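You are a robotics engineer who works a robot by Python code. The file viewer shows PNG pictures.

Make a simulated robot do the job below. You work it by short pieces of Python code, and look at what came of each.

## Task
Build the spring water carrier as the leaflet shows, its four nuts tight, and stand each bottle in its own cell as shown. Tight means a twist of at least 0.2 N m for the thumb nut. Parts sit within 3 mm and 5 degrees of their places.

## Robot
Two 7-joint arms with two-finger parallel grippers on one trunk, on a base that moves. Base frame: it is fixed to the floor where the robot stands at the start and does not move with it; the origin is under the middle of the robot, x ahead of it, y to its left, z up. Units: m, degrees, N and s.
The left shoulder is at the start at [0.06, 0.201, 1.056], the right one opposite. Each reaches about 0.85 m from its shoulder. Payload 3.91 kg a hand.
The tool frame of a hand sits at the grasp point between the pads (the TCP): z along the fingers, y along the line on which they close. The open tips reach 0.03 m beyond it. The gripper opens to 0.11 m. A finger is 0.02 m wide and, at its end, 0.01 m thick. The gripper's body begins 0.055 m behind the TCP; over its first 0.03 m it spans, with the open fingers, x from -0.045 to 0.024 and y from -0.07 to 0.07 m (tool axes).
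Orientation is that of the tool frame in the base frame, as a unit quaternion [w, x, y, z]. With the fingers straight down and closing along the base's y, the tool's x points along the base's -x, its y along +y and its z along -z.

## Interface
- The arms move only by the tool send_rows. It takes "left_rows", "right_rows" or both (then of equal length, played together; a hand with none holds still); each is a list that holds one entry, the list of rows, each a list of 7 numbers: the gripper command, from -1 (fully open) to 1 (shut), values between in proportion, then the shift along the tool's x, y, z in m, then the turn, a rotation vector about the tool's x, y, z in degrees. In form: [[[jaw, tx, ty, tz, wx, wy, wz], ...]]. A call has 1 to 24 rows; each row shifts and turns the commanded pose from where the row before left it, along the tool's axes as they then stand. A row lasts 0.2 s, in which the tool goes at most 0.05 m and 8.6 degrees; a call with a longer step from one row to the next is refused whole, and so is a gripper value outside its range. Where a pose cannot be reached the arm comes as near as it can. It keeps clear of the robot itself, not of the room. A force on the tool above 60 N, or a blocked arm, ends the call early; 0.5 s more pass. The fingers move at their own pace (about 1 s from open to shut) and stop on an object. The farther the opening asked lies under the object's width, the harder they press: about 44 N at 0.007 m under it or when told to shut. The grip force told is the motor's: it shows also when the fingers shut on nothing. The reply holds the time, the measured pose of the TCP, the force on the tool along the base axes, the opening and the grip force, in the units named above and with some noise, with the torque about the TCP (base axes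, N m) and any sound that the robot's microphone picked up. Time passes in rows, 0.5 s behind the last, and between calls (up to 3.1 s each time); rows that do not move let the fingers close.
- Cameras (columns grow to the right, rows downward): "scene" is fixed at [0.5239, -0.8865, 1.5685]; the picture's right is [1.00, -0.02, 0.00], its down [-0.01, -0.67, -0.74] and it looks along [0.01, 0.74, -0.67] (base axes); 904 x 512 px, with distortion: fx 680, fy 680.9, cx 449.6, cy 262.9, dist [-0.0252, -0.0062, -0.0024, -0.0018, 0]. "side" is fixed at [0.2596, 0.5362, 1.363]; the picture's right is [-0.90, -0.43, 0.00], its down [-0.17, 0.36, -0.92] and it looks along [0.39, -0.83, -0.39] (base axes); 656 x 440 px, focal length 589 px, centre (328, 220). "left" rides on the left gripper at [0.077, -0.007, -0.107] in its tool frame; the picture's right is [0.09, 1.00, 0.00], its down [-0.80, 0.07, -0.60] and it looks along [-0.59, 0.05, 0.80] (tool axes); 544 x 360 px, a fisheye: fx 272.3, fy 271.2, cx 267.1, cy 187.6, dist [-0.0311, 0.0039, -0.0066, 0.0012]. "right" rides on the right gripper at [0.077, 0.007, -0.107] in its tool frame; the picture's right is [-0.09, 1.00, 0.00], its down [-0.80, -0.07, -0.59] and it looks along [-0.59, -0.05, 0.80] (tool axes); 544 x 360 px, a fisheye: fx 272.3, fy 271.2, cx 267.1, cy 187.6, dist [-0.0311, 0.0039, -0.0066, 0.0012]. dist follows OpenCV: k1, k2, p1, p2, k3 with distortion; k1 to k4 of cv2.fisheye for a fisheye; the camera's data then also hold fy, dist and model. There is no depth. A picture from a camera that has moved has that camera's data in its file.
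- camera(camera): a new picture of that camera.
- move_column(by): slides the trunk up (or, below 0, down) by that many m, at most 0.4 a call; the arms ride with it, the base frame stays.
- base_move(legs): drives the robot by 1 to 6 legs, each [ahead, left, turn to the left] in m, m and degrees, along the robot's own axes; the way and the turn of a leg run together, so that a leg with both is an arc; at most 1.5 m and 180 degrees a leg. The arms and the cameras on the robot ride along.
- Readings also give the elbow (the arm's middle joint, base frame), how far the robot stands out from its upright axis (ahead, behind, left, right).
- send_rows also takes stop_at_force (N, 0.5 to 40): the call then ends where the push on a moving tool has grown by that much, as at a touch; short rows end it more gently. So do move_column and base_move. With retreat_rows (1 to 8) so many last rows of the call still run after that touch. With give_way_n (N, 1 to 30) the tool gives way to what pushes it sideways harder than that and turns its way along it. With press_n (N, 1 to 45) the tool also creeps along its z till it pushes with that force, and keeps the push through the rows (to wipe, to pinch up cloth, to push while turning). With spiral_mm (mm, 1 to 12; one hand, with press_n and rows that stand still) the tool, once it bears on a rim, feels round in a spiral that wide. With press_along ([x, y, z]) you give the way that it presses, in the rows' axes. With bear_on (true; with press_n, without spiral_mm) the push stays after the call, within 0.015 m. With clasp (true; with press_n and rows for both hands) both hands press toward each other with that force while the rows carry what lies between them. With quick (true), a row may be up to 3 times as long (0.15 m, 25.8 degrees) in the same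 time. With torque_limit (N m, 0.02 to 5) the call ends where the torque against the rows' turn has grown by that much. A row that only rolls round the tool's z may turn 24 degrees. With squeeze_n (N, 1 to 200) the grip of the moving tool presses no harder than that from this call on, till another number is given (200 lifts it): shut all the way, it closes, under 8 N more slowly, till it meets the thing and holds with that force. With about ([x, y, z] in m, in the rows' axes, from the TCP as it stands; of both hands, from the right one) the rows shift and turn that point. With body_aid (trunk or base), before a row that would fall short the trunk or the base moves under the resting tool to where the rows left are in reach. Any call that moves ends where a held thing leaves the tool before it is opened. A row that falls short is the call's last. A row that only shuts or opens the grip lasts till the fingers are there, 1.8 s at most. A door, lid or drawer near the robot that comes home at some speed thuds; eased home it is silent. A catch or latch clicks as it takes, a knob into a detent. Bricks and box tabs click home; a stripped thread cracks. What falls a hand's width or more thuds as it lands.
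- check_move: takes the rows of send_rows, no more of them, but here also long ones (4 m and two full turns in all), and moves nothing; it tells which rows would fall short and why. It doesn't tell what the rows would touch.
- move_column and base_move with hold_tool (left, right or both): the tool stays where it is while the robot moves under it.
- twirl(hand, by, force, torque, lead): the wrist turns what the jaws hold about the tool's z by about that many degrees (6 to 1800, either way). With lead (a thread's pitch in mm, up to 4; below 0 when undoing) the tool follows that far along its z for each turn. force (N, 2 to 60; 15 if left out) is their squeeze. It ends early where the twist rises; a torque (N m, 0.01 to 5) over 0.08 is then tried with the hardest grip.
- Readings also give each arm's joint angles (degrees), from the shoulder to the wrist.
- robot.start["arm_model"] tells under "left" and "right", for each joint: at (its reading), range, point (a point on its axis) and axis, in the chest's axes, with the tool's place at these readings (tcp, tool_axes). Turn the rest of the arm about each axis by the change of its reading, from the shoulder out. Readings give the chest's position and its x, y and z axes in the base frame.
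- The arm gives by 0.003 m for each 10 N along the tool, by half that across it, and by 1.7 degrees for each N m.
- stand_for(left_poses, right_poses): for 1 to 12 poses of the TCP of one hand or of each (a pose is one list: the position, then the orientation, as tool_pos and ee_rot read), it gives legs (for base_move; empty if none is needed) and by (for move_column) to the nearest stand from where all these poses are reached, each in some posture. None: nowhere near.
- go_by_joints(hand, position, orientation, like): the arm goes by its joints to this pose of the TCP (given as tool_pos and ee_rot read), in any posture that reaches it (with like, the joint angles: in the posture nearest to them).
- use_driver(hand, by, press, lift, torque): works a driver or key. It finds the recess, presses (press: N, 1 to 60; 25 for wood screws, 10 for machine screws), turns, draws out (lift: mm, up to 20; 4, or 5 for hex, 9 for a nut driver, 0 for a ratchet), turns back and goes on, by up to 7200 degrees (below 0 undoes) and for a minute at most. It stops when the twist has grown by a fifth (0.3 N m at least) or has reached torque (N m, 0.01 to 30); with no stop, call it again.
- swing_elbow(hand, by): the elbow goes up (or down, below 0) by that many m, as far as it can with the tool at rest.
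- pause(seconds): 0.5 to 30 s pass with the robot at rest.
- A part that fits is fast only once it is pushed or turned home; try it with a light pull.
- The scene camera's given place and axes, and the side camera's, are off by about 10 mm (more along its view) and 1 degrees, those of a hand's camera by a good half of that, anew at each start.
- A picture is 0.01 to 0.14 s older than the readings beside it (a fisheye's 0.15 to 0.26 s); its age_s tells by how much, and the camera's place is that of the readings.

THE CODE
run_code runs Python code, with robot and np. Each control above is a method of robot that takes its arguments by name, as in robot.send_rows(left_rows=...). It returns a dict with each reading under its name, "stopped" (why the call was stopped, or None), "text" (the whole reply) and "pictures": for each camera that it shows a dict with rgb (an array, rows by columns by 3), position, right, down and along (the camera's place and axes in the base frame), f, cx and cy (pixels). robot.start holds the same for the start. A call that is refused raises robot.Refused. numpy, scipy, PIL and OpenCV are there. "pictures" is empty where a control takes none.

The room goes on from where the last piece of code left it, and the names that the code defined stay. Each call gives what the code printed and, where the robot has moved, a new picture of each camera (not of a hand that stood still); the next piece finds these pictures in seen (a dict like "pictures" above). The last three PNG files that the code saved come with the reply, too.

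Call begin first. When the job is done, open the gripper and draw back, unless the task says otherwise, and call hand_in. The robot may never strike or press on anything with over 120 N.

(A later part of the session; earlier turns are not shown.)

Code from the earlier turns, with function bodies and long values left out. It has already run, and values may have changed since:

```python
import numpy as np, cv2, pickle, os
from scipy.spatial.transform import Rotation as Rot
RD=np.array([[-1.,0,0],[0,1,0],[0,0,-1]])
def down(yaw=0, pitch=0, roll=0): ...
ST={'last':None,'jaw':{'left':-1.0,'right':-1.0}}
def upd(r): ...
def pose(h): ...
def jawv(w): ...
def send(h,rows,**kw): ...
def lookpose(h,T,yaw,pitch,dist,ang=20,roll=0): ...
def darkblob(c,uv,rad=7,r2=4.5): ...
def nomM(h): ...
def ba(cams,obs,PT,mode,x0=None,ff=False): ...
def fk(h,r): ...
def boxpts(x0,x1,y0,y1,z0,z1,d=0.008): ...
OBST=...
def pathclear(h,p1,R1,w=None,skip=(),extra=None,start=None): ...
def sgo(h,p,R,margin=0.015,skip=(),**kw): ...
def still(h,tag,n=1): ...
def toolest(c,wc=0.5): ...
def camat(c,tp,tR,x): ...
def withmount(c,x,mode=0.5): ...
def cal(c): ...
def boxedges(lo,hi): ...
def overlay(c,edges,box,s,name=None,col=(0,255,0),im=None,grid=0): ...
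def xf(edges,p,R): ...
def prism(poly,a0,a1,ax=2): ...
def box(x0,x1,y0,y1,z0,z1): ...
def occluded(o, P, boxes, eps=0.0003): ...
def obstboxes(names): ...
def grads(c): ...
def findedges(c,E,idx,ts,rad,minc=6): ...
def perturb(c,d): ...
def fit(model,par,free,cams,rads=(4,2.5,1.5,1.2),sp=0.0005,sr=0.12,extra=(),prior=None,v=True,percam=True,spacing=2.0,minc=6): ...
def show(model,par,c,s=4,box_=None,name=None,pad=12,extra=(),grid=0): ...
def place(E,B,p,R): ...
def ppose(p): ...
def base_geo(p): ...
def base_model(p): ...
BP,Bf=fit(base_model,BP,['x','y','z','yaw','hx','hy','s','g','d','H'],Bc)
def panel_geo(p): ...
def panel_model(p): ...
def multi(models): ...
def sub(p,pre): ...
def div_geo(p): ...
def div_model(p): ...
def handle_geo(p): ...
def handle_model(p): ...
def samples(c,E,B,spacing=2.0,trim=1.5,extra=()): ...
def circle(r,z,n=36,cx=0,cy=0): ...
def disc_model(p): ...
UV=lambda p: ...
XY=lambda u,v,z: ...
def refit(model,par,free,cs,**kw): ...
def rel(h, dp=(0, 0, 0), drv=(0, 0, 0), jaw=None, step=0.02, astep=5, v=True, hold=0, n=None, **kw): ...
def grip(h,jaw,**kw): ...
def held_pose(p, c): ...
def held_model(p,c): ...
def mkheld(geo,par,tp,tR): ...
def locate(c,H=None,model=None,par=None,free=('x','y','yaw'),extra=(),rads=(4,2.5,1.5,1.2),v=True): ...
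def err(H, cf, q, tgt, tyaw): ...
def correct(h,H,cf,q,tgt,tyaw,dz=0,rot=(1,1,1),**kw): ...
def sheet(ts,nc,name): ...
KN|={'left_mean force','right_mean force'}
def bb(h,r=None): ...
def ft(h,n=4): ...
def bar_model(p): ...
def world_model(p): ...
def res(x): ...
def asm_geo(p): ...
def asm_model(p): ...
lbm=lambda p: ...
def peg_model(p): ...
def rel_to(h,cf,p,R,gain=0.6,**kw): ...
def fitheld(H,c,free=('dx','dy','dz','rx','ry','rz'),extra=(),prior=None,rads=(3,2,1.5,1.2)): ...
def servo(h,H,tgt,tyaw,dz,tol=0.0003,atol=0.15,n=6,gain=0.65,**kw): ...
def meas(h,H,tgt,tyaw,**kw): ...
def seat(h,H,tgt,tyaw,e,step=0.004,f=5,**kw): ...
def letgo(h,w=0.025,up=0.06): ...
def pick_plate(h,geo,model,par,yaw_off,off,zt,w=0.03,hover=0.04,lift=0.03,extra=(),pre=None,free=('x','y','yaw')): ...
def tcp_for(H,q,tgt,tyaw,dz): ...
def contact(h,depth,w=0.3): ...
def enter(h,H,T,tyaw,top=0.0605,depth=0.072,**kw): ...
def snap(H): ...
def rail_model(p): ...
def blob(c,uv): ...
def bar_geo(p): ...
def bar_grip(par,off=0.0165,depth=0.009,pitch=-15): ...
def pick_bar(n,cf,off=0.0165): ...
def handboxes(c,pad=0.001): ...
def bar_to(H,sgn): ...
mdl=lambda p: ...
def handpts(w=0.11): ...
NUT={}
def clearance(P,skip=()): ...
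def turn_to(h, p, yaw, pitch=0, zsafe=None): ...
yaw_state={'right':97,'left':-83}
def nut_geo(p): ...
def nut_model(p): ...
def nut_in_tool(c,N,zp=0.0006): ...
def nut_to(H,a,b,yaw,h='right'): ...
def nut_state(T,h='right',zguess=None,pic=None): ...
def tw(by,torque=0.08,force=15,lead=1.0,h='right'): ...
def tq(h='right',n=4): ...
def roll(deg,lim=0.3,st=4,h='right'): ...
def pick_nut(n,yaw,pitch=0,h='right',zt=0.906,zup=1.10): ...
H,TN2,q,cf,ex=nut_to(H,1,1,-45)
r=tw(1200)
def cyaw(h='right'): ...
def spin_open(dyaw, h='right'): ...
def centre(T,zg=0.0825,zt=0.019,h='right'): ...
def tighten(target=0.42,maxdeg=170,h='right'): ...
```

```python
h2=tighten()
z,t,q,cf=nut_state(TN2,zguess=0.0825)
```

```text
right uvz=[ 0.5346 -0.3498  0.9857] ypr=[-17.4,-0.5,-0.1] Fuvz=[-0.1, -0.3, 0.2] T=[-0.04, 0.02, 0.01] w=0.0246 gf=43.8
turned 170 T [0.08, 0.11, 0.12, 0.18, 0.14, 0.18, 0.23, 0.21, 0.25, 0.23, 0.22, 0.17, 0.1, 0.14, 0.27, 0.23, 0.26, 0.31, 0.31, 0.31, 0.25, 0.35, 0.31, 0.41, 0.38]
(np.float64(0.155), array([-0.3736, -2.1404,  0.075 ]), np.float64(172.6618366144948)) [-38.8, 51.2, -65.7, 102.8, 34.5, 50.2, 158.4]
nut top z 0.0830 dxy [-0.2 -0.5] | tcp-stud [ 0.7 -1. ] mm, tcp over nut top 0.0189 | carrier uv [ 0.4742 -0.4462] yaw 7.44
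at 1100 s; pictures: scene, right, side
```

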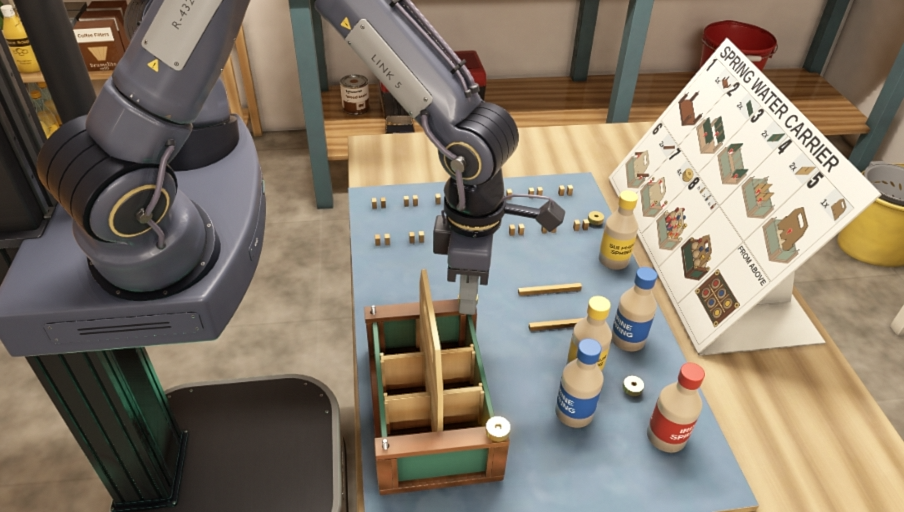

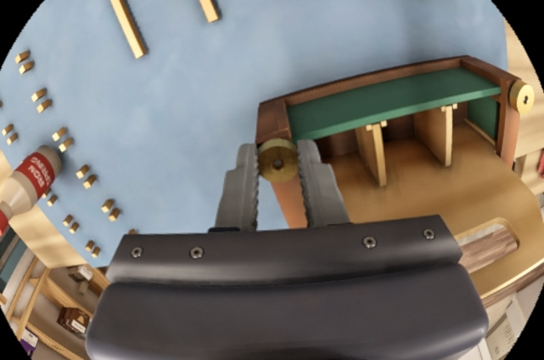

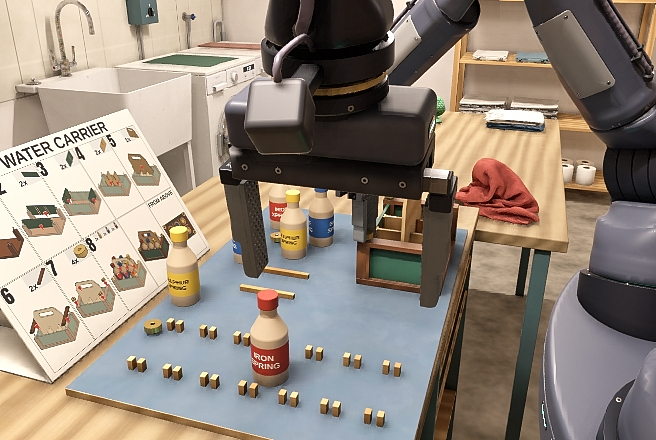

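```python
def leave_nut(h='right'):
    grip(h,jawv(0.036))
    r=rel(h,(0,0,0.02),step=0.005,stop_at_force=5,hold=1,v=False); assert not r['stopped']
    r=rel(h,(0,0,0.11),step=0.02)
leave_nut()
yaw_state['right']=cyaw()-360
n=NUT['n3']
for yaw in range(-183,178,10):
    c_=pathclear('right',[n['x'],n['y'],0.906],down(yaw),w=0.038,skip=('mat',),start=([n['x'],n['y'],1.05],down(yaw)))
    print(yaw,c_,end='; ')
```

```text
right uvz=[ 0.5345 -0.3484  0.9856] ypr=[172.7,0.6,0.0] Fuvz=[-0.3, -0.6, -0.6] T=[-0.04, 0.0, 0.0] w=0.0363 gf=0.1
right uvz=[ 0.5335 -0.3498  1.1167] ypr=[172.7,0.6,0.0] Fuvz=[0.2, -0.2, 0.1] T=[-0.01, -0.01, 0.02] w=0.0363 gf=0.1
-183 (-0.001, 'red2'); -173 (0.0012, 'red2'); -163 (0.0029, 'red2'); -153 (-0.001, 'yel1'); -143 (-0.001, 'yel1'); -133 (-0.001, 'yel1'); -123 (-0.001, 'yel1'); -113 (-0.001, 'yel1'); -103 (-0.001, 'yel1'); -93 (-0.001, 'yel1'); -83 (0.0031, 'yel1'); -73 (0.0106, 'yel1'); -63 (0.0131, 'red2'); -53 (0.0111, 'red2'); -43 (0.0092, 'blue2'); -33 (0.0125, 'blue2'); -23 (0.0115, 'red2'); -13 (0.0033, 'red2'); -3 (-0.001, 'red2'); 7 (0.0012, 'red2'); 17 (0.0029, 'red2'); 27 (-0.001, 'yel1'); 37 (-0.001, 'yel1'); 47 (-0.001, 'yel1'); 57 (-0.001, 'yel1'); 67 (-0.001, 'yel1'); 77 (-0.001, 'yel1'); 87 (-0.001, 'yel1'); 97 (0.0031, 'yel1'); 107 (0.0106, 'yel1'); 117 (0.0061, 'yel1'); 127 (0.004, 'yel1'); 137 (0.0058, 'yel1'); 147 (0.0068, 'yel1'); 157 (0.0059, 'yel1'); 167 (0.0033, 'red2'); 177 (-0.001, 'red2');
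at 1105 s; pictures: scene, right, side
```

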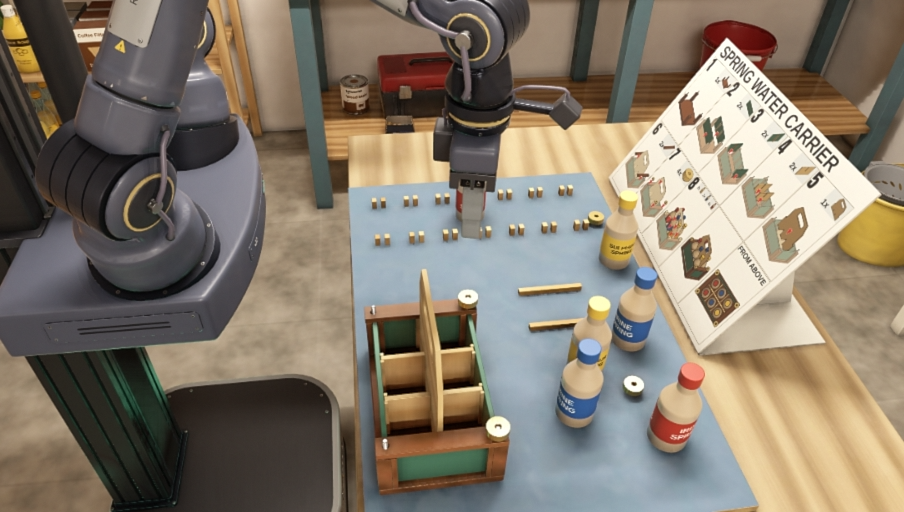

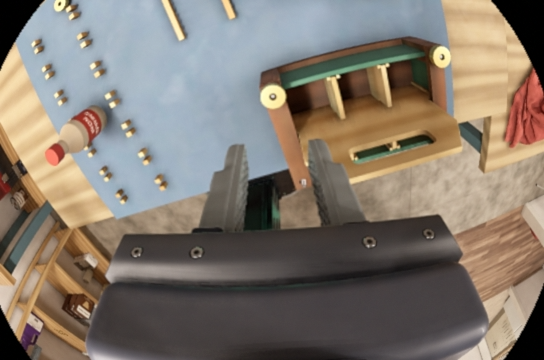

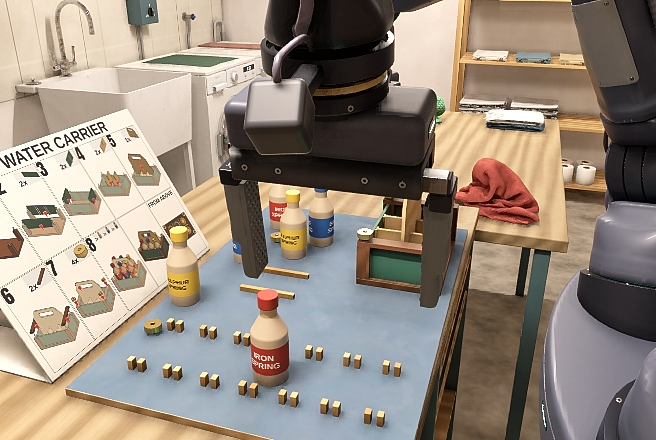

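```python
turn_to('right',XY(0.64,-0.42,1.10),-62)
H,c,N=pick_nut('n3',-62,zup=1.06)
```

```text
right p=[ 0.6851 -0.339   1.1017] ypr=[-61.8,0.3,0.4] F=[0.6, -0.6, 0.1] T=[0.02, 0.02, -0.01] w=0.0363 gf=0.0
right p=[ 0.784  -0.3564  1.0588] ypr=[-62.1,-0.2,-0.3] F=[-0.9, 0.7, -0.2] T=[0.0, 0.03, 0.01] w=0.0363 gf=0.1
right p=[ 0.7841 -0.3578  0.9404] ypr=[-61.8,0.2,0.1] F=[0.5, 0.2, -0.3] T=[0.01, -0.02, 0.02] w=0.0376 gf=0.2
   nut in tool [0.0004 0.0008 0.0553]
   move [  0.8   0.6 -35.3] [ 0.01  0.21 -0.18]
right uvz=[ 0.7361 -0.451   0.9049] ypr=[-61.8,0.0,0.2] Fuvz=[0.4, -0.1, -0.0] T=[-0.02, -0.03, 0.04] w=0.0376 gf=0.1
   nut in tool [-0.     -0.0009  0.0193]
right uvz=[ 0.7379 -0.4502  0.906 ] ypr=[-61.8,-0.1,-0.1] Fuvz=[-0.4, 0.2, -0.0] T=[-0.02, 0.01, 0.03] w=0.0247 gf=16.8
right uvz=[ 0.737  -0.4507  0.9354] ypr=[-61.8,-0.1,-0.1] Fuvz=[0.2, -0.4, -0.6] T=[-0.02, 0.0, 0.01] w=0.0247 gf=16.4
   held [-0.0003  0.0004  0.0193]
at 1121 s; pictures: scene, right, side
```

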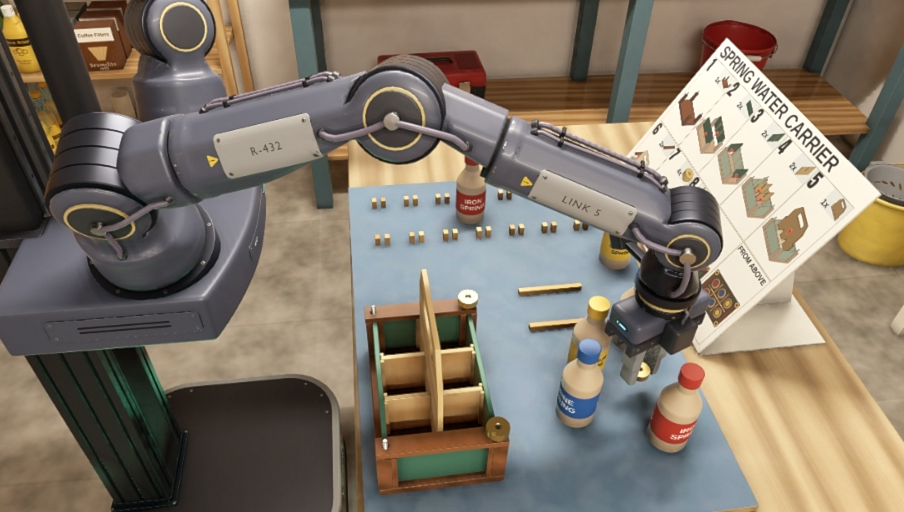

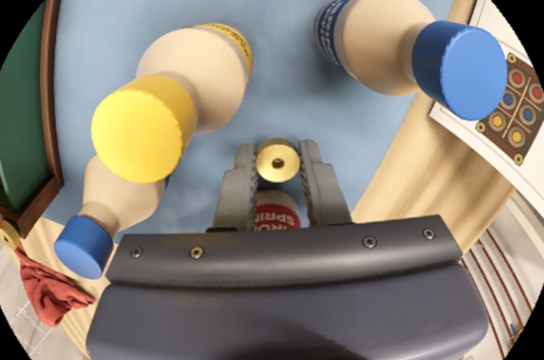

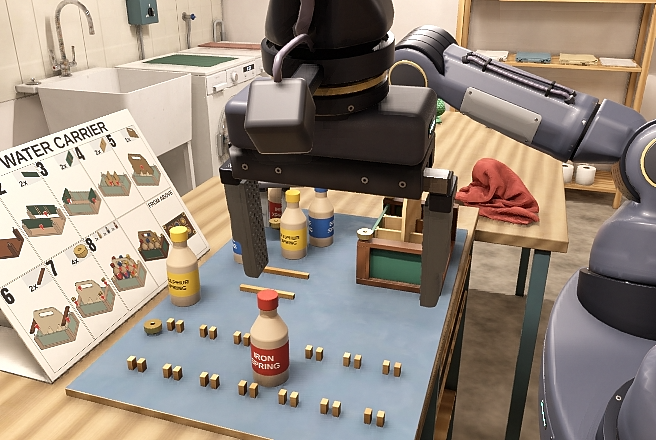

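```python
p,R=pose('right')
r=rel('right',(0,0,1.06-p[2]),step=0.015)
assert sgo('right',XY(0.64,-0.47,1.10),down(-62))
H,TN3,q,cf,ex=nut_to(H,-1,-1,-25)
sheet([show(asm_model,q,cf,3,(100,0,544,300))],1,'ns.png')
```

```text
right uvz=[ 0.7355 -0.45    1.0608] ypr=[-61.8,-0.2,0.0] Fuvz=[-0.5, 0.4, 0.3] T=[-0.02, 0.03, -0.02] w=0.0247 gf=16.9
right p=[ 0.6928 -0.3895  1.0979] ypr=[-62.3,-0.0,0.3] F=[0.2, 0.1, 0.2] T=[-0.05, 0.01, -0.03] w=0.0247 gf=16.8
right p=[ 0.48   -0.4928  1.1123] ypr=[-25.1,-0.3,-0.2] F=[0.3, -0.4, -0.8] T=[-0.01, -0.02, 0.02] w=0.0247 gf=16.7
right p=[ 0.4791 -0.4906  1.0256] ypr=[-25.0,0.0,-0.1] F=[0.0, 0.3, 0.3] T=[0.03, -0.05, -0.02] w=0.0247 gf=16.8
   held [-0.0002  0.0002  0.0194]
err mm [ 0.35 -0.1  29.33] deg [-0.21  0.15 -0.3 ]
err mm [ 1.28 -0.12  3.96] deg [-0.19  0.17 -0.33]
err mm [ 0.51 -0.12  3.09] deg [-0.2   0.17 -0.3 ]
err mm [-0.39 -0.16  3.22] deg [-0.18  0.11 -0.32]
err mm [-0.15  0.76  2.41] deg [-0.21  0.14 -0.34]
err mm [-0.08 -0.44  2.52] deg [-0.2   0.17 -0.32]
at 1138 s; pictures: scene, right, side, ns.png
```

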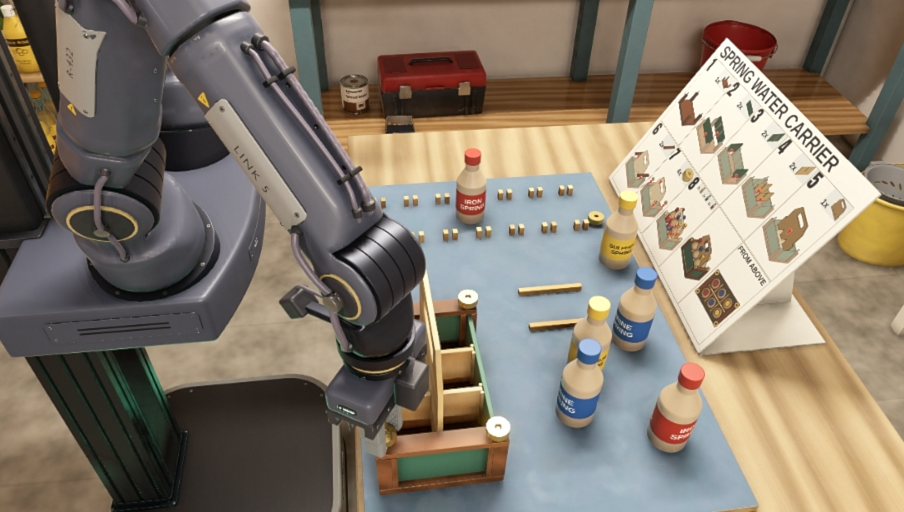

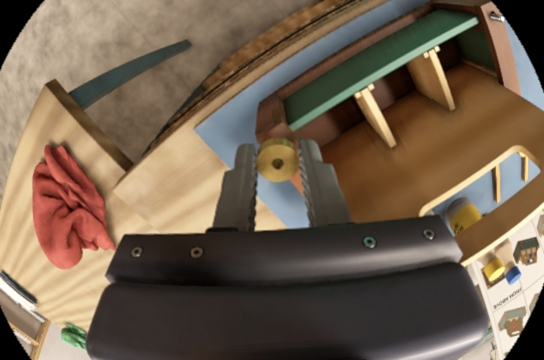

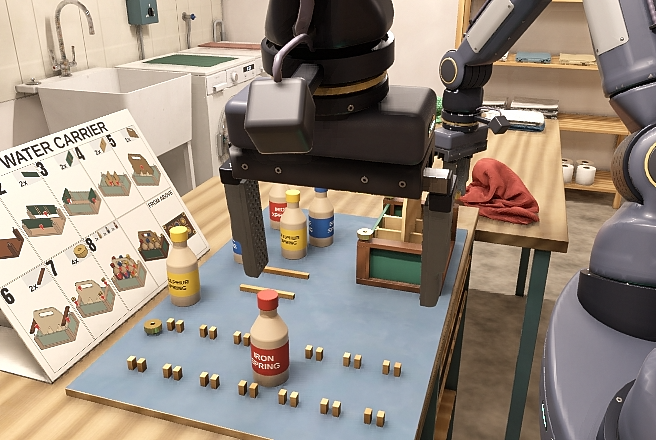

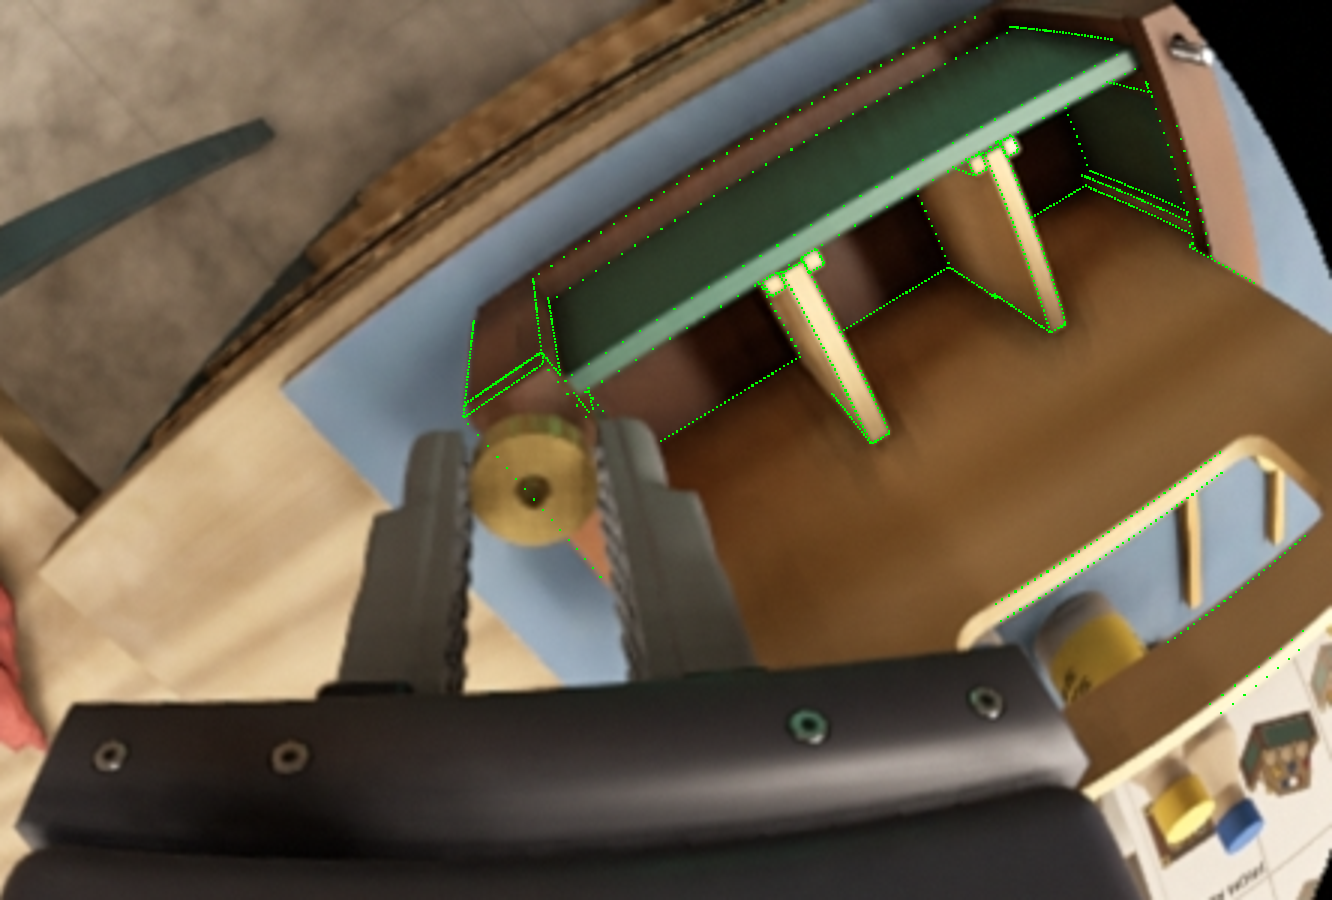

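```python
BP.update({k:q[k] for k in ('x','y','yaw')})
z0=pose('right')[0][2]
r=rel('right',(0,0,-0.010),step=0.001,stop_at_force=3,hold=2); print(r['stopped'],pose('right')[0][2]-z0)
print(tq())
z,t,q,cf=nut_state(TN3,zguess=0.0935+0.0025+pose('right')[0][2]-z0,pic='ns.png')
```

```text
right uvz=[ 0.4142 -0.5455  0.9909] ypr=[-25.0,-0.1,-0.1] Fuvz=[-1.2, 0.4, -0.7] T=[0.05, -0.01, -0.05] w=0.0245 gf=20.6 STOP:stopped in row 12 (right hand): the force on the tool changed by as much as was asked; the commanded pose now 
stopped in row 12 (right hand): the force on the tool changed by as much as was asked; the commanded pose now lies on the row's line, as far along as the tool got -0.008700000000000041
(np.float64(0.0125), array([-1.4808,  0.9249, -0.795 ]), np.float64(-24.958039633345056))
nut top z 0.0874 dxy [0.3 0.1] | tcp-stud [ 0.2 -0.3] mm, tcp over nut top 0.0193 | carrier uv [ 0.4744 -0.4466] yaw 7.40
at 1143 s; pictures: scene, right, side, ns.png
```

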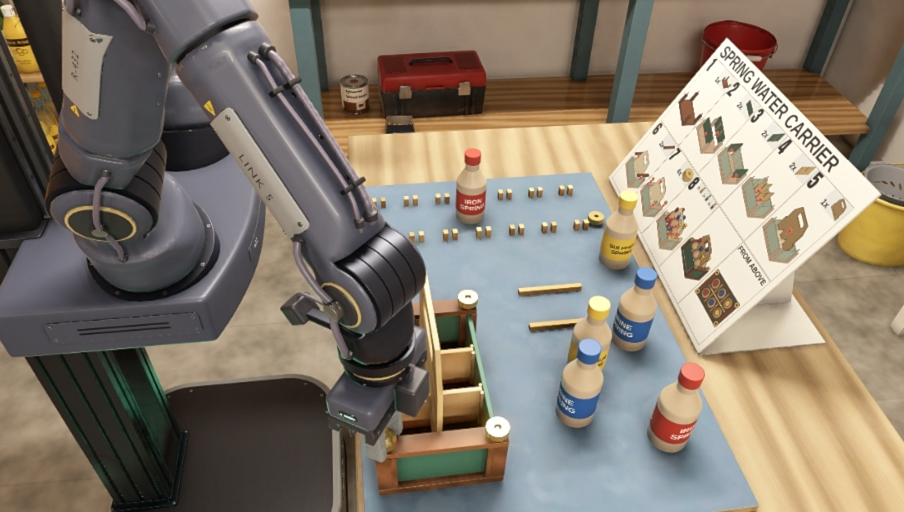

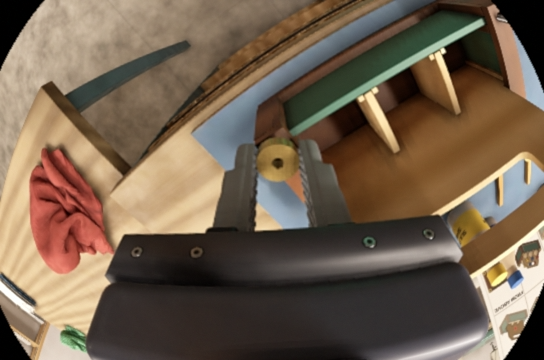

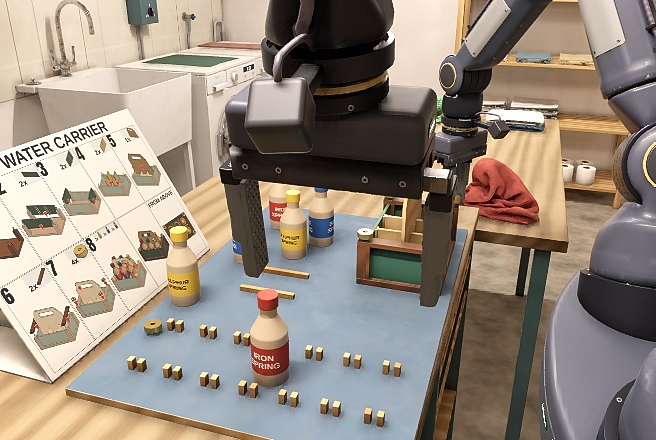

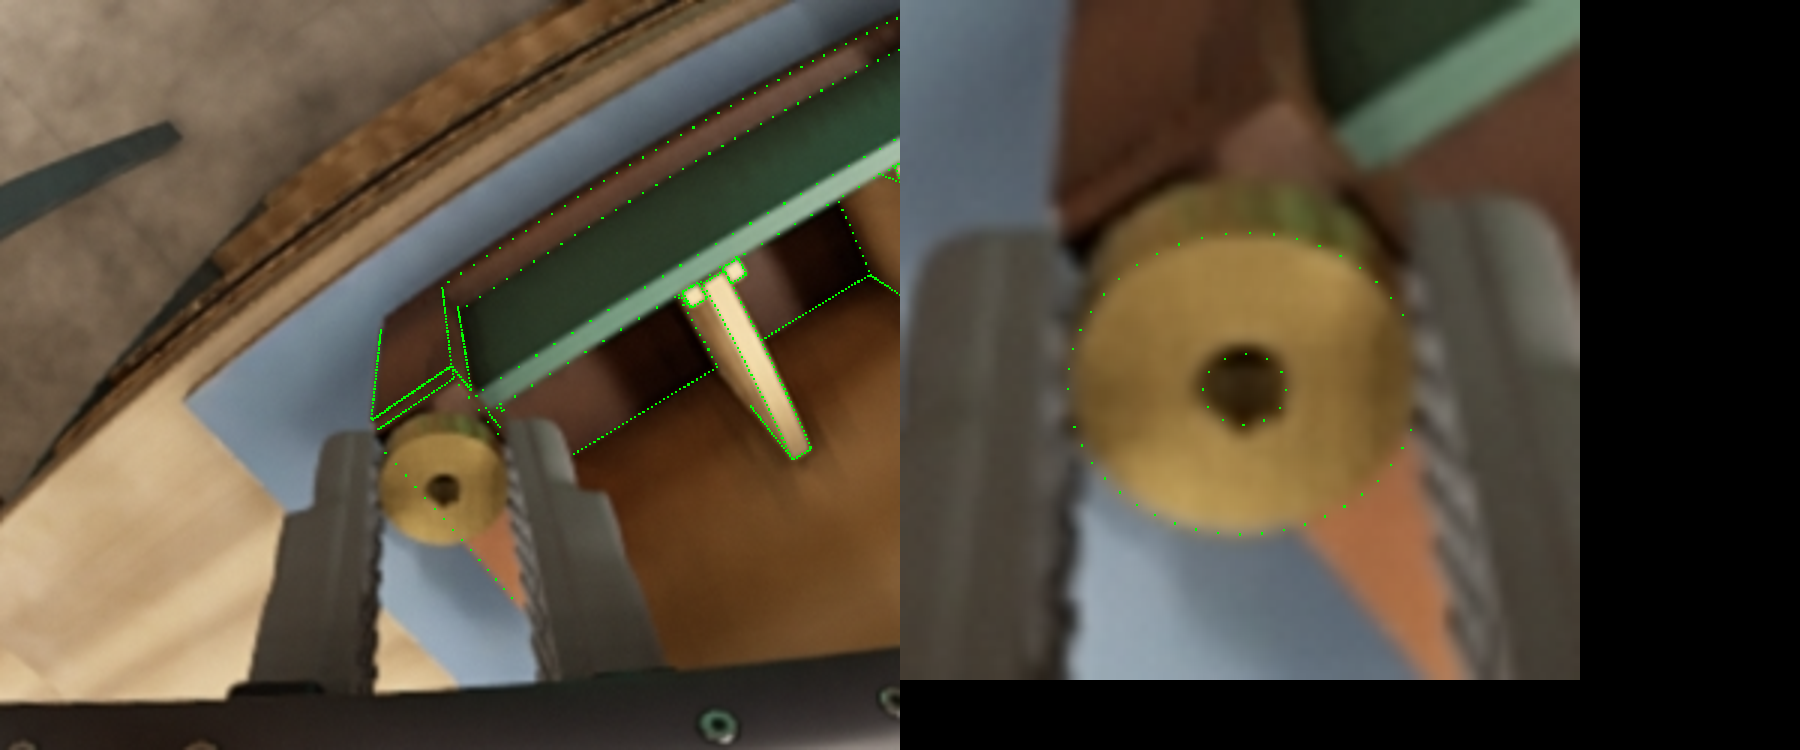

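```python
r=tw(720); print([ (k,r[k]) for k in r if k not in KN], r['stopped'])
z,t,q,cf=nut_state(TN3,zguess=0.085)
assert z<0.0866 and not r['stopped']
q=centre(TN3,zg=0.0845)
r=tw(900); print([ (k,r[k]) for k in r if k not in KN], r['stopped'])
```

```text
right uvz=[ 0.4132 -0.5453  0.9886] ypr=[154.6,-0.3,-0.2] Fuvz=[-0.1, -0.1, -0.4] T=[0.02, 0.02, -0.01] w=0.0384 gf=0.1 |fingers rolled:720.0 |strokes:5 [-17.3, 41.2, -79.1, 109.1, 38.9, 49.0, 137.3] t 1182.7
[('fingers rolled', 720.0), ('strokes', 5)] None
nut top z 0.0845 dxy [0.  0.1] | tcp-stud [-0.1  0.7] mm, tcp over nut top 0.0210 | carrier uv [ 0.4734 -0.4466] yaw 7.35
nut top z 0.0843 dxy [0.  0.2] | tcp-stud [0.  0.6] mm, tcp over nut top 0.0212 | carrier uv [ 0.4734 -0.4465] yaw 7.31
nut top z 0.0834 dxy [0.2 0.2] | tcp-stud [0.7 0.3] mm, tcp over nut top 0.0203 | carrier uv [ 0.473  -0.4458] yaw 7.08
nut top z 0.0834 dxy [0.2 0.2] | tcp-stud [0.8 0.3] mm, tcp over nut top 0.0203 | carrier uv [ 0.473  -0.4458] yaw 7.08
nut top z 0.0835 dxy [0.2 0.1] | tcp-stud [-0.4 -0.5] mm, tcp over nut top 0.0197 | carrier uv [ 0.4731 -0.4454] yaw 7.01
right uvz=[ 0.4125 -0.5443  0.9869] ypr=[-146.5,-0.6,0.1] Fuvz=[0.0, 0.1, -0.4] T=[0.0, 0.04, -0.01] w=0.0375 gf=0.0 STOP:the twist at the wrist rose to the torque asked for |fingers rolled:686.0 |strokes:6 [-8.9, 28.7, -61.7, 109.1, 17.9, 42.1, 95.4] t 1243.8
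[('fingers rolled', 686.0), ('strokes', 6)] the twist at the wrist rose to the torque asked for
at 1244 s; pictures: scene, right, side
```

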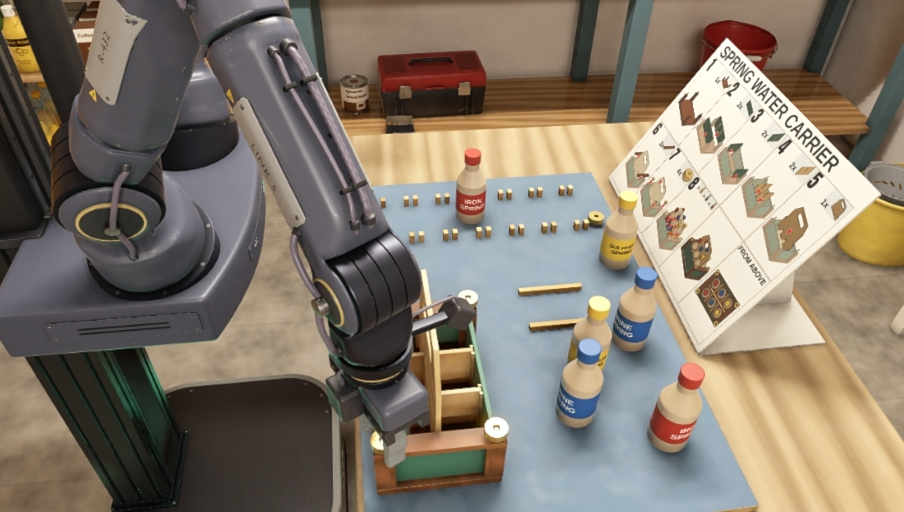

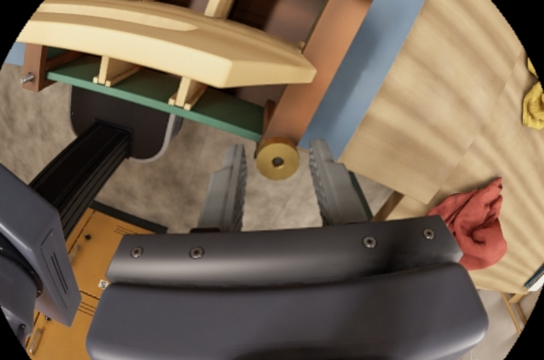

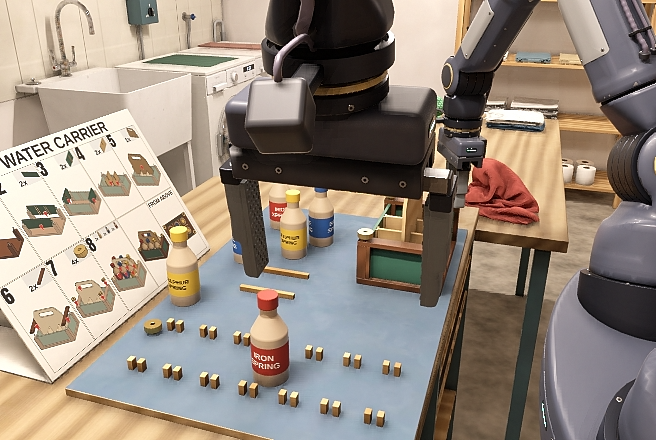

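```python
spin_open(130)
q=centre(TN3)
h3=tighten(maxdeg=190)
z,t,q,cf=nut_state(TN3,zguess=0.0825)
```

```text
right uvz=[ 0.4116 -0.5449  0.9884] ypr=[-16.3,0.4,0.4] Fuvz=[-0.2, 0.2, -0.4] T=[-0.0, -0.02, -0.02] w=0.0375 gf=0.1 [14.4, 18.9, -29.4, 109.2, -8.0, 40.7, -12.6]
nut top z 0.0836 dxy [0.3 0.1] | tcp-stud [-0.   0.1] mm, tcp over nut top 0.0205 | carrier uv [ 0.4724 -0.4463] yaw 6.85
nut top z 0.0835 dxy [0.2 0. ] | tcp-stud [ 0.1 -0.3] mm, tcp over nut top 0.0185 | carrier uv [ 0.474  -0.4464] yaw 6.86
right uvz=[ 0.4135 -0.5458  0.9863] ypr=[-16.3,0.3,0.4] Fuvz=[-0.1, -0.0, 0.2] T=[0.0, 0.01, 0.08] w=0.0233 gf=44.5
turned 150 T [0.1, 0.17, 0.15, 0.19, 0.17, 0.22, 0.21, 0.21, 0.27, 0.31, 0.31, 0.22, 0.28, 0.33, 0.26, 0.32, 0.3, 0.38, 0.38, 0.44, 0.4, 0.41, 0.49]
(np.float64(0.18), array([-0.4595,  0.5249,  0.125 ]), np.float64(-165.86395467787332)) [-11.1, 31.2, -65.6, 109.4, 22.7, 42.5, 110.8]
nut top z 0.0813 dxy [-0.  0.] | tcp-stud [0.4 0.5] mm, tcp over nut top 0.0205 | carrier uv [ 0.4729 -0.447 ] yaw 6.60
at 1277 s; pictures: scene, right, side
```

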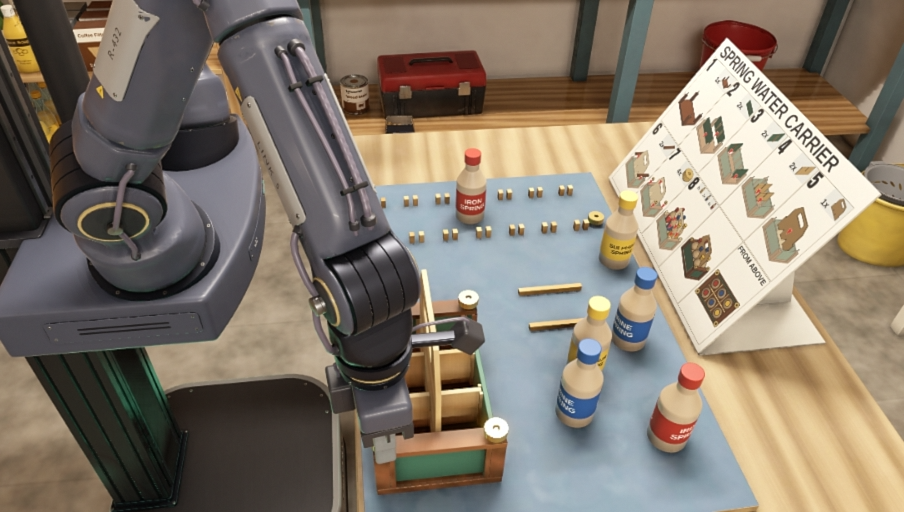

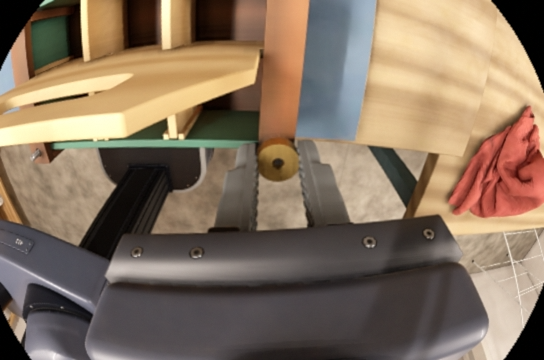

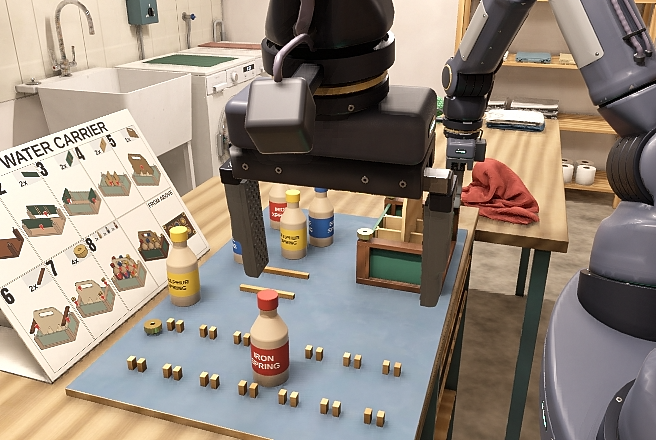

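```python
BP.update({k:q[k] for k in ('x','y','yaw')})
leave_nut()
yaw_state['right']=cyaw()
print(down(37,12)[:,2],down(37,-12)[:,2])
n=NUT['n4']; P=np.array([n['x'],n['y'],0.886])
for pit in (12,-12):
  if down(37,pit)[0,2]>0: sg=np.sign(pit)
for yaw in (17,27,37,47):
  for pit in (10,14):
    R=down(yaw,sg*pit); p=P-R[:,2]*0.021
    print(yaw,pit,pathclear('right',p,R,w=0.038,skip=('mat',),start=(p+[0,0,0.1],R)), clearance((R@handpts(0.038).T).T+p))
print({k:UV(np.array(v[0])) if False else None for k,v in OBST.items()} if False else OBST['peg6-1'],OBST['peg61'],OBST['bars'],OBST['base'],OBST['h0'])
```

```text
right uvz=[ 0.413  -0.5445  0.9867] ypr=[-166.4,-0.5,-0.1] Fuvz=[0.4, 0.3, -0.5] T=[-0.01, -0.01, 0.01] w=0.0365 gf=0.0
right uvz=[ 0.4108 -0.546   1.1167] ypr=[-166.4,-0.5,-0.1] Fuvz=[0.6, -0.6, -0.4] T=[-0.04, -0.01, -0.03] w=0.0365 gf=0.1
[ 0.166   0.1251 -0.9781] [-0.166  -0.1251 -0.9781]
17 10 (0.0106, 'peg6-1') (0.0034, 'mat')
17 14 (0.0103, 'peg6-1') (0.0028, 'mat')
27 10 (0.0137, 'yel2') (0.0034, 'mat')
27 14 (0.0132, 'yel2') (0.0028, 'mat')
37 10 (0.0087, 'yel2') (0.0034, 'mat')
37 14 (0.0064, 'yel2') (0.0028, 'mat')
47 10 (0.0091, 'yel2') (0.0034, 'mat')
47 14 (0.0044, 'yel2') (0.0028, 'mat')
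(np.float64(0.7698717844398605), np.float64(-0.028992335597270914), 7, 0.0115, 0.005, 0.888) (np.float64(0.7581723274729664), np.float64(0.066292094960296), 7, 0.0115, 0.005, 0.888) (np.float64(0.7059201086624108), np.float64(-0.2105393079357154), 7, 0.05, 0.04, 0.883) (np.float64(0.5246492318984819), np.float64(-0.3886143416108377), 7, 0.071, 0.109, 0.952) (np.float64(0.5245273625550767), np.float64(-0.38762179545919634), 7, 0.0035, 0.0852, np.float64(1.0086))
at 1281 s; pictures: scene, right, side
```

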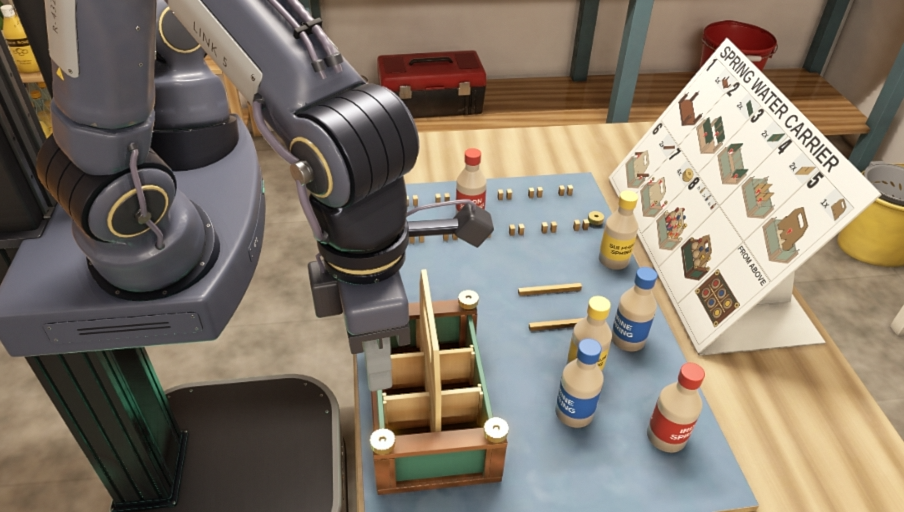

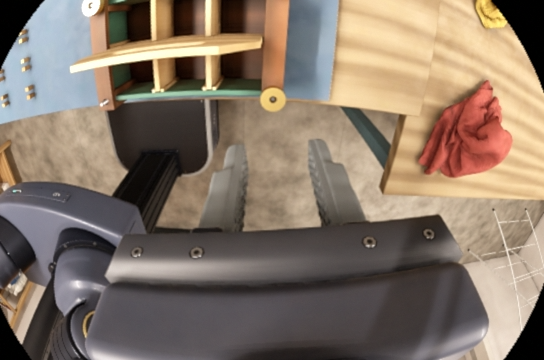

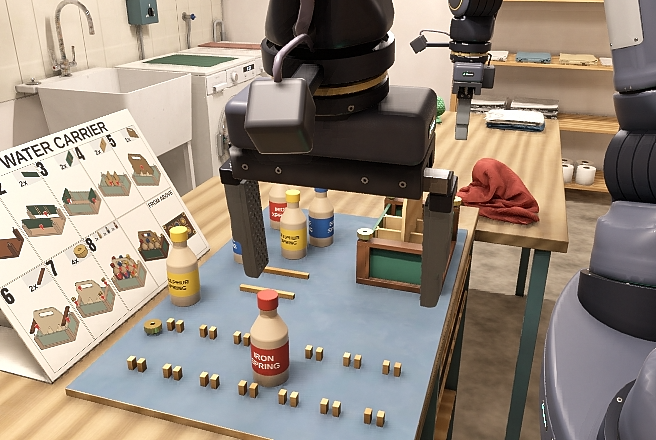

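```python
assert sgo('right',XY(0.45,-0.50,1.125),down(-166))
turn_to('right',XY(0.66,-0.20,1.10),25)
H,c,N=pick_nut('n4',25,pitch=12,zt=0.907,zup=1.03)
```

```text
right p=[ 0.5093 -0.4402  1.1244] ypr=[-166.1,-0.3,0.0] F=[0.1, -0.2, -0.2] T=[0.04, 0.0, 0.01] w=0.0365 gf=0.0
right p=[ 0.6801 -0.1189  1.1008] ypr=[24.7,0.5,-0.3] F=[0.1, -0.6, -0.3] T=[-0.01, -0.03, 0.02] w=0.0365 gf=0.2
right p=[ 0.794  -0.0137  1.0302] ypr=[25.0,11.6,0.4] F=[-0.2, 0.9, 0.3] T=[0.02, -0.04, -0.01] w=0.0365 gf=0.1
right p=[ 0.7924 -0.0149  0.9421] ypr=[25.2,12.3,-0.2] F=[-0.1, 0.5, 0.1] T=[0.02, 0.03, -0.02] w=0.0382 gf=0.1
   nut in tool [0.0058 0.0013 0.0555]
   move [  1.3   1.6 -35.1] [ 0.06  0.31 -0.2 ]
right uvz=[ 0.786  -0.1114  0.9056] ypr=[25.2,12.3,-0.2] Fuvz=[0.4, -0.0, -0.2] T=[0.02, 0.02, -0.02] w=0.0382 gf=0.1
   nut in tool [-0.0007  0.0005  0.0205]
   nut in tool [ 0.     -0.0003  0.0203]
right uvz=[ 0.7871 -0.1102  0.9061] ypr=[24.6,12.0,0.1] Fuvz=[-0.1, -0.1, -0.1] T=[-0.03, 0.02, 0.03] w=0.0232 gf=16.8
right uvz=[ 0.7864 -0.109   0.9359] ypr=[24.5,12.0,-0.0] Fuvz=[0.2, 0.3, -0.2] T=[0.01, 0.04, 0.0] w=0.0232 gf=16.9
   held [0.0002 0.0003 0.0202]
at 1301 s; pictures: scene, right, side
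```

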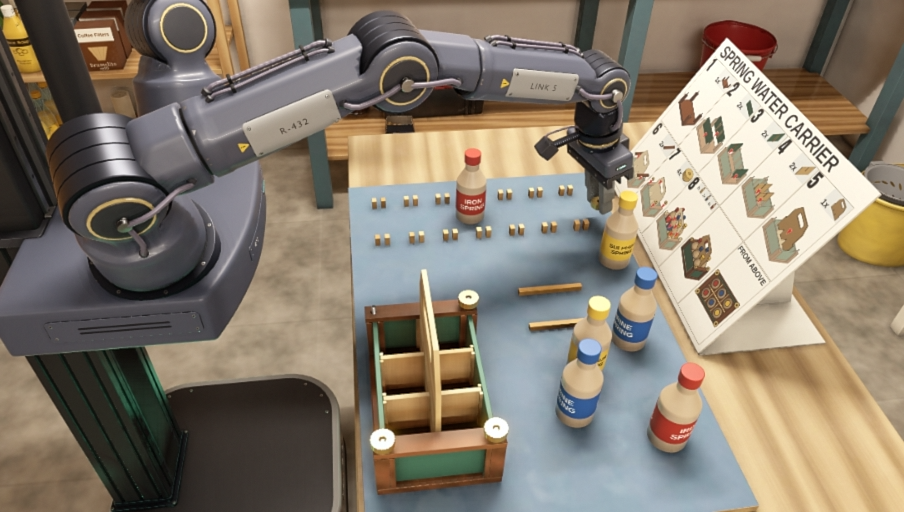

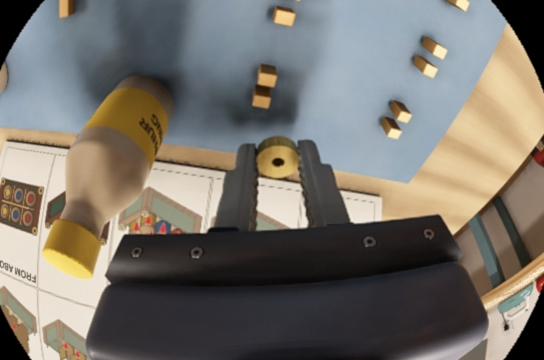

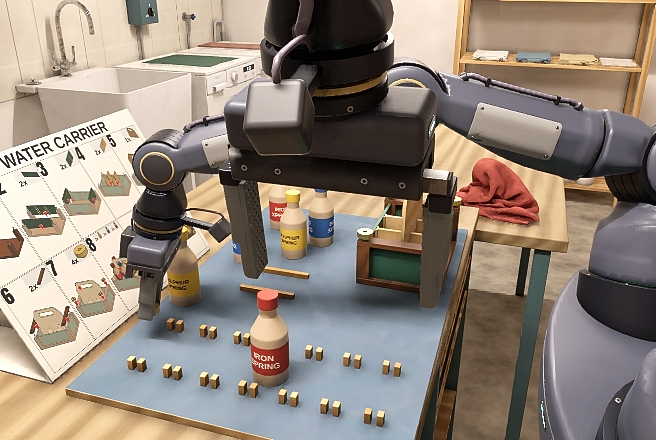

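```python
r=rel('right',(0,0,0.09),step=0.02)
R=down(25,12)
assert sgo('right',XY(0.62,-0.19,1.04),R)
assert sgo('right',XY(0.62,-0.19,0.915),R,margin=0.008,skip=('mat',),step=0.02)
r=rel('right',(0,0,-0.012),step=0.001,stop_at_force=2,hold=2); print(r['stopped'])
print(tq())
```

```text
right uvz=[ 0.7861 -0.1096  1.0264] ypr=[24.5,11.9,0.0] Fuvz=[-0.4, 0.3, -0.2] T=[0.02, 0.02, -0.01] w=0.0232 gf=16.6
right p=[ 0.6399 -0.1152  1.0388] ypr=[25.2,12.1,-0.0] F=[-0.1, -0.3, -0.6] T=[-0.01, 0.06, -0.01] w=0.0232 gf=17.3
right p=[ 0.6389 -0.1129  0.915 ] ypr=[25.2,12.1,-0.0] F=[0.7, 0.0, -0.9] T=[-0.03, 0.0, 0.0] w=0.0232 gf=16.8
right uvz=[ 0.6193 -0.1888  0.9061] ypr=[25.2,12.2,-0.0] Fuvz=[1.4, -0.6, 1.2] T=[0.01, -0.04, -0.02] w=0.0232 gf=16.5 STOP:stopped in row 12 (right hand): the force on the tool changed by as much as was asked; the commanded pose now 
stopped in row 12 (right hand): the force on the tool changed by as much as was asked; the commanded pose now lies on the row's line, as far along as the tool got
(np.float64(0.0), array([ 0.7936, -0.1831,  0.7475]), np.float64(25.22341811563198))
at 1313 s; pictures: scene, right, side
```

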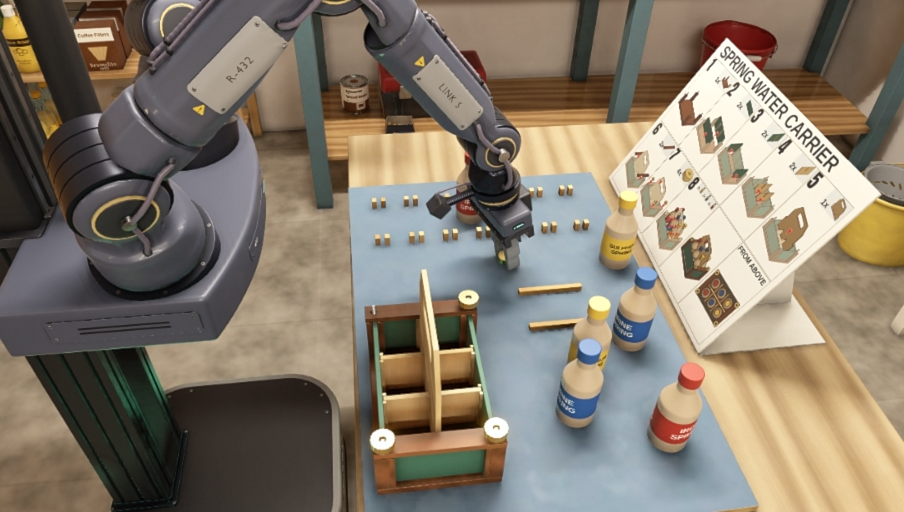

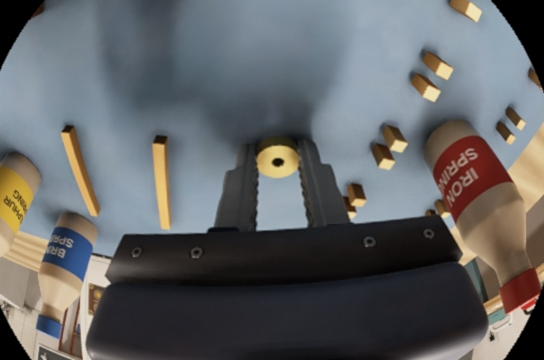

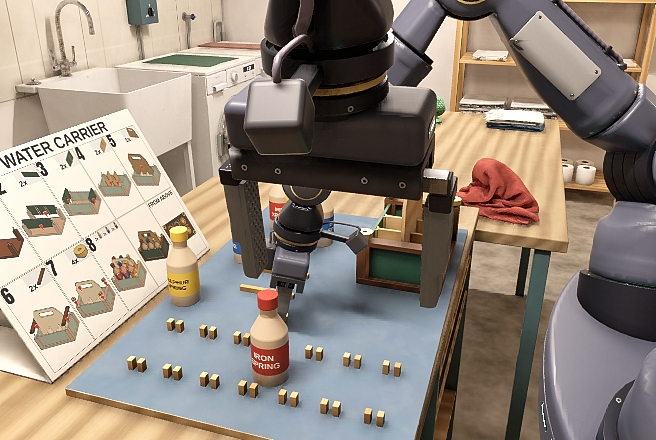

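```python
p,R=pose('right'); P=p+R@H['_t']
grip('right',jawv(0.038))
r=rel('right',(0,0,0.035),step=0.01,hold=1)
NUT['n4b']=dict(x=P[0],y=P[1],z=0.886)
H,c,N=pick_nut('n4b',25,zup=None)
H,TN4,q,cf,ex=nut_to(H,-1,1,35)
sheet([show(asm_model,q,cf,3,(0,0,444,300))],1,'ns.png')
```

```text
right uvz=[ 0.619  -0.1891  0.9064] ypr=[25.2,12.1,-0.0] Fuvz=[0.1, 0.2, 0.1] T=[-0.01, -0.02, 0.02] w=0.0385 gf=0.0
right uvz=[ 0.6194 -0.1906  0.9415] ypr=[25.2,12.1,-0.0] Fuvz=[0.2, 0.5, 1.0] T=[-0.02, -0.01, 0.01] w=0.0385 gf=0.0
right p=[ 0.6412 -0.1101  0.9394] ypr=[25.2,-0.0,-0.1] F=[-0.1, 0.0, -0.3] T=[0.0, 0.01, -0.02] w=0.0385 gf=0.0
   nut in tool [ 0.0017 -0.0008  0.0536]
   move [ -1.4  -1.4 -33.8] [ 0.09 -0.   -0.17]
right uvz=[ 0.6217 -0.1875  0.9048] ypr=[25.2,-0.0,-0.1] Fuvz=[0.3, -0.1, -0.1] T=[0.02, 0.01, 0.03] w=0.0385 gf=0.0
   nut in tool [-0.0002 -0.0009  0.0189]
right uvz=[ 0.6218 -0.1875  0.9069] ypr=[25.1,-0.3,-0.3] Fuvz=[-0.0, -0.3, 0.8] T=[-0.04, -0.01, -0.02] w=0.0234 gf=16.9
right uvz=[ 0.6216 -0.1882  0.9361] ypr=[25.1,-0.3,-0.2] Fuvz=[0.3, -0.1, -0.2] T=[0.03, -0.01, -0.01] w=0.0234 gf=16.5
   held [-0.0002  0.0004  0.0191]
right p=[ 0.4497 -0.2954  1.109 ] ypr=[34.8,0.3,0.2] F=[0.3, 0.0, 0.4] T=[0.05, 0.0, -0.03] w=0.0234 gf=17.1
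right p=[ 0.4538 -0.2952  1.0279] ypr=[34.9,-0.2,-0.2] F=[-0.7, -0.4, -0.8] T=[0.02, 0.05, 0.02] w=0.0234 gf=17.0
   held [-0.0002  0.0003  0.0191]
err mm [-0.07  0.31 31.5 ] deg [-0.23  0.02  0.37]
err mm [-0.09  1.02  3.61] deg [-0.32  0.08  0.31]
err mm [-0.21  0.2   3.11] deg [-0.28  0.06  0.34]
at 1336 s; pictures: scene, right, side, ns.png
```

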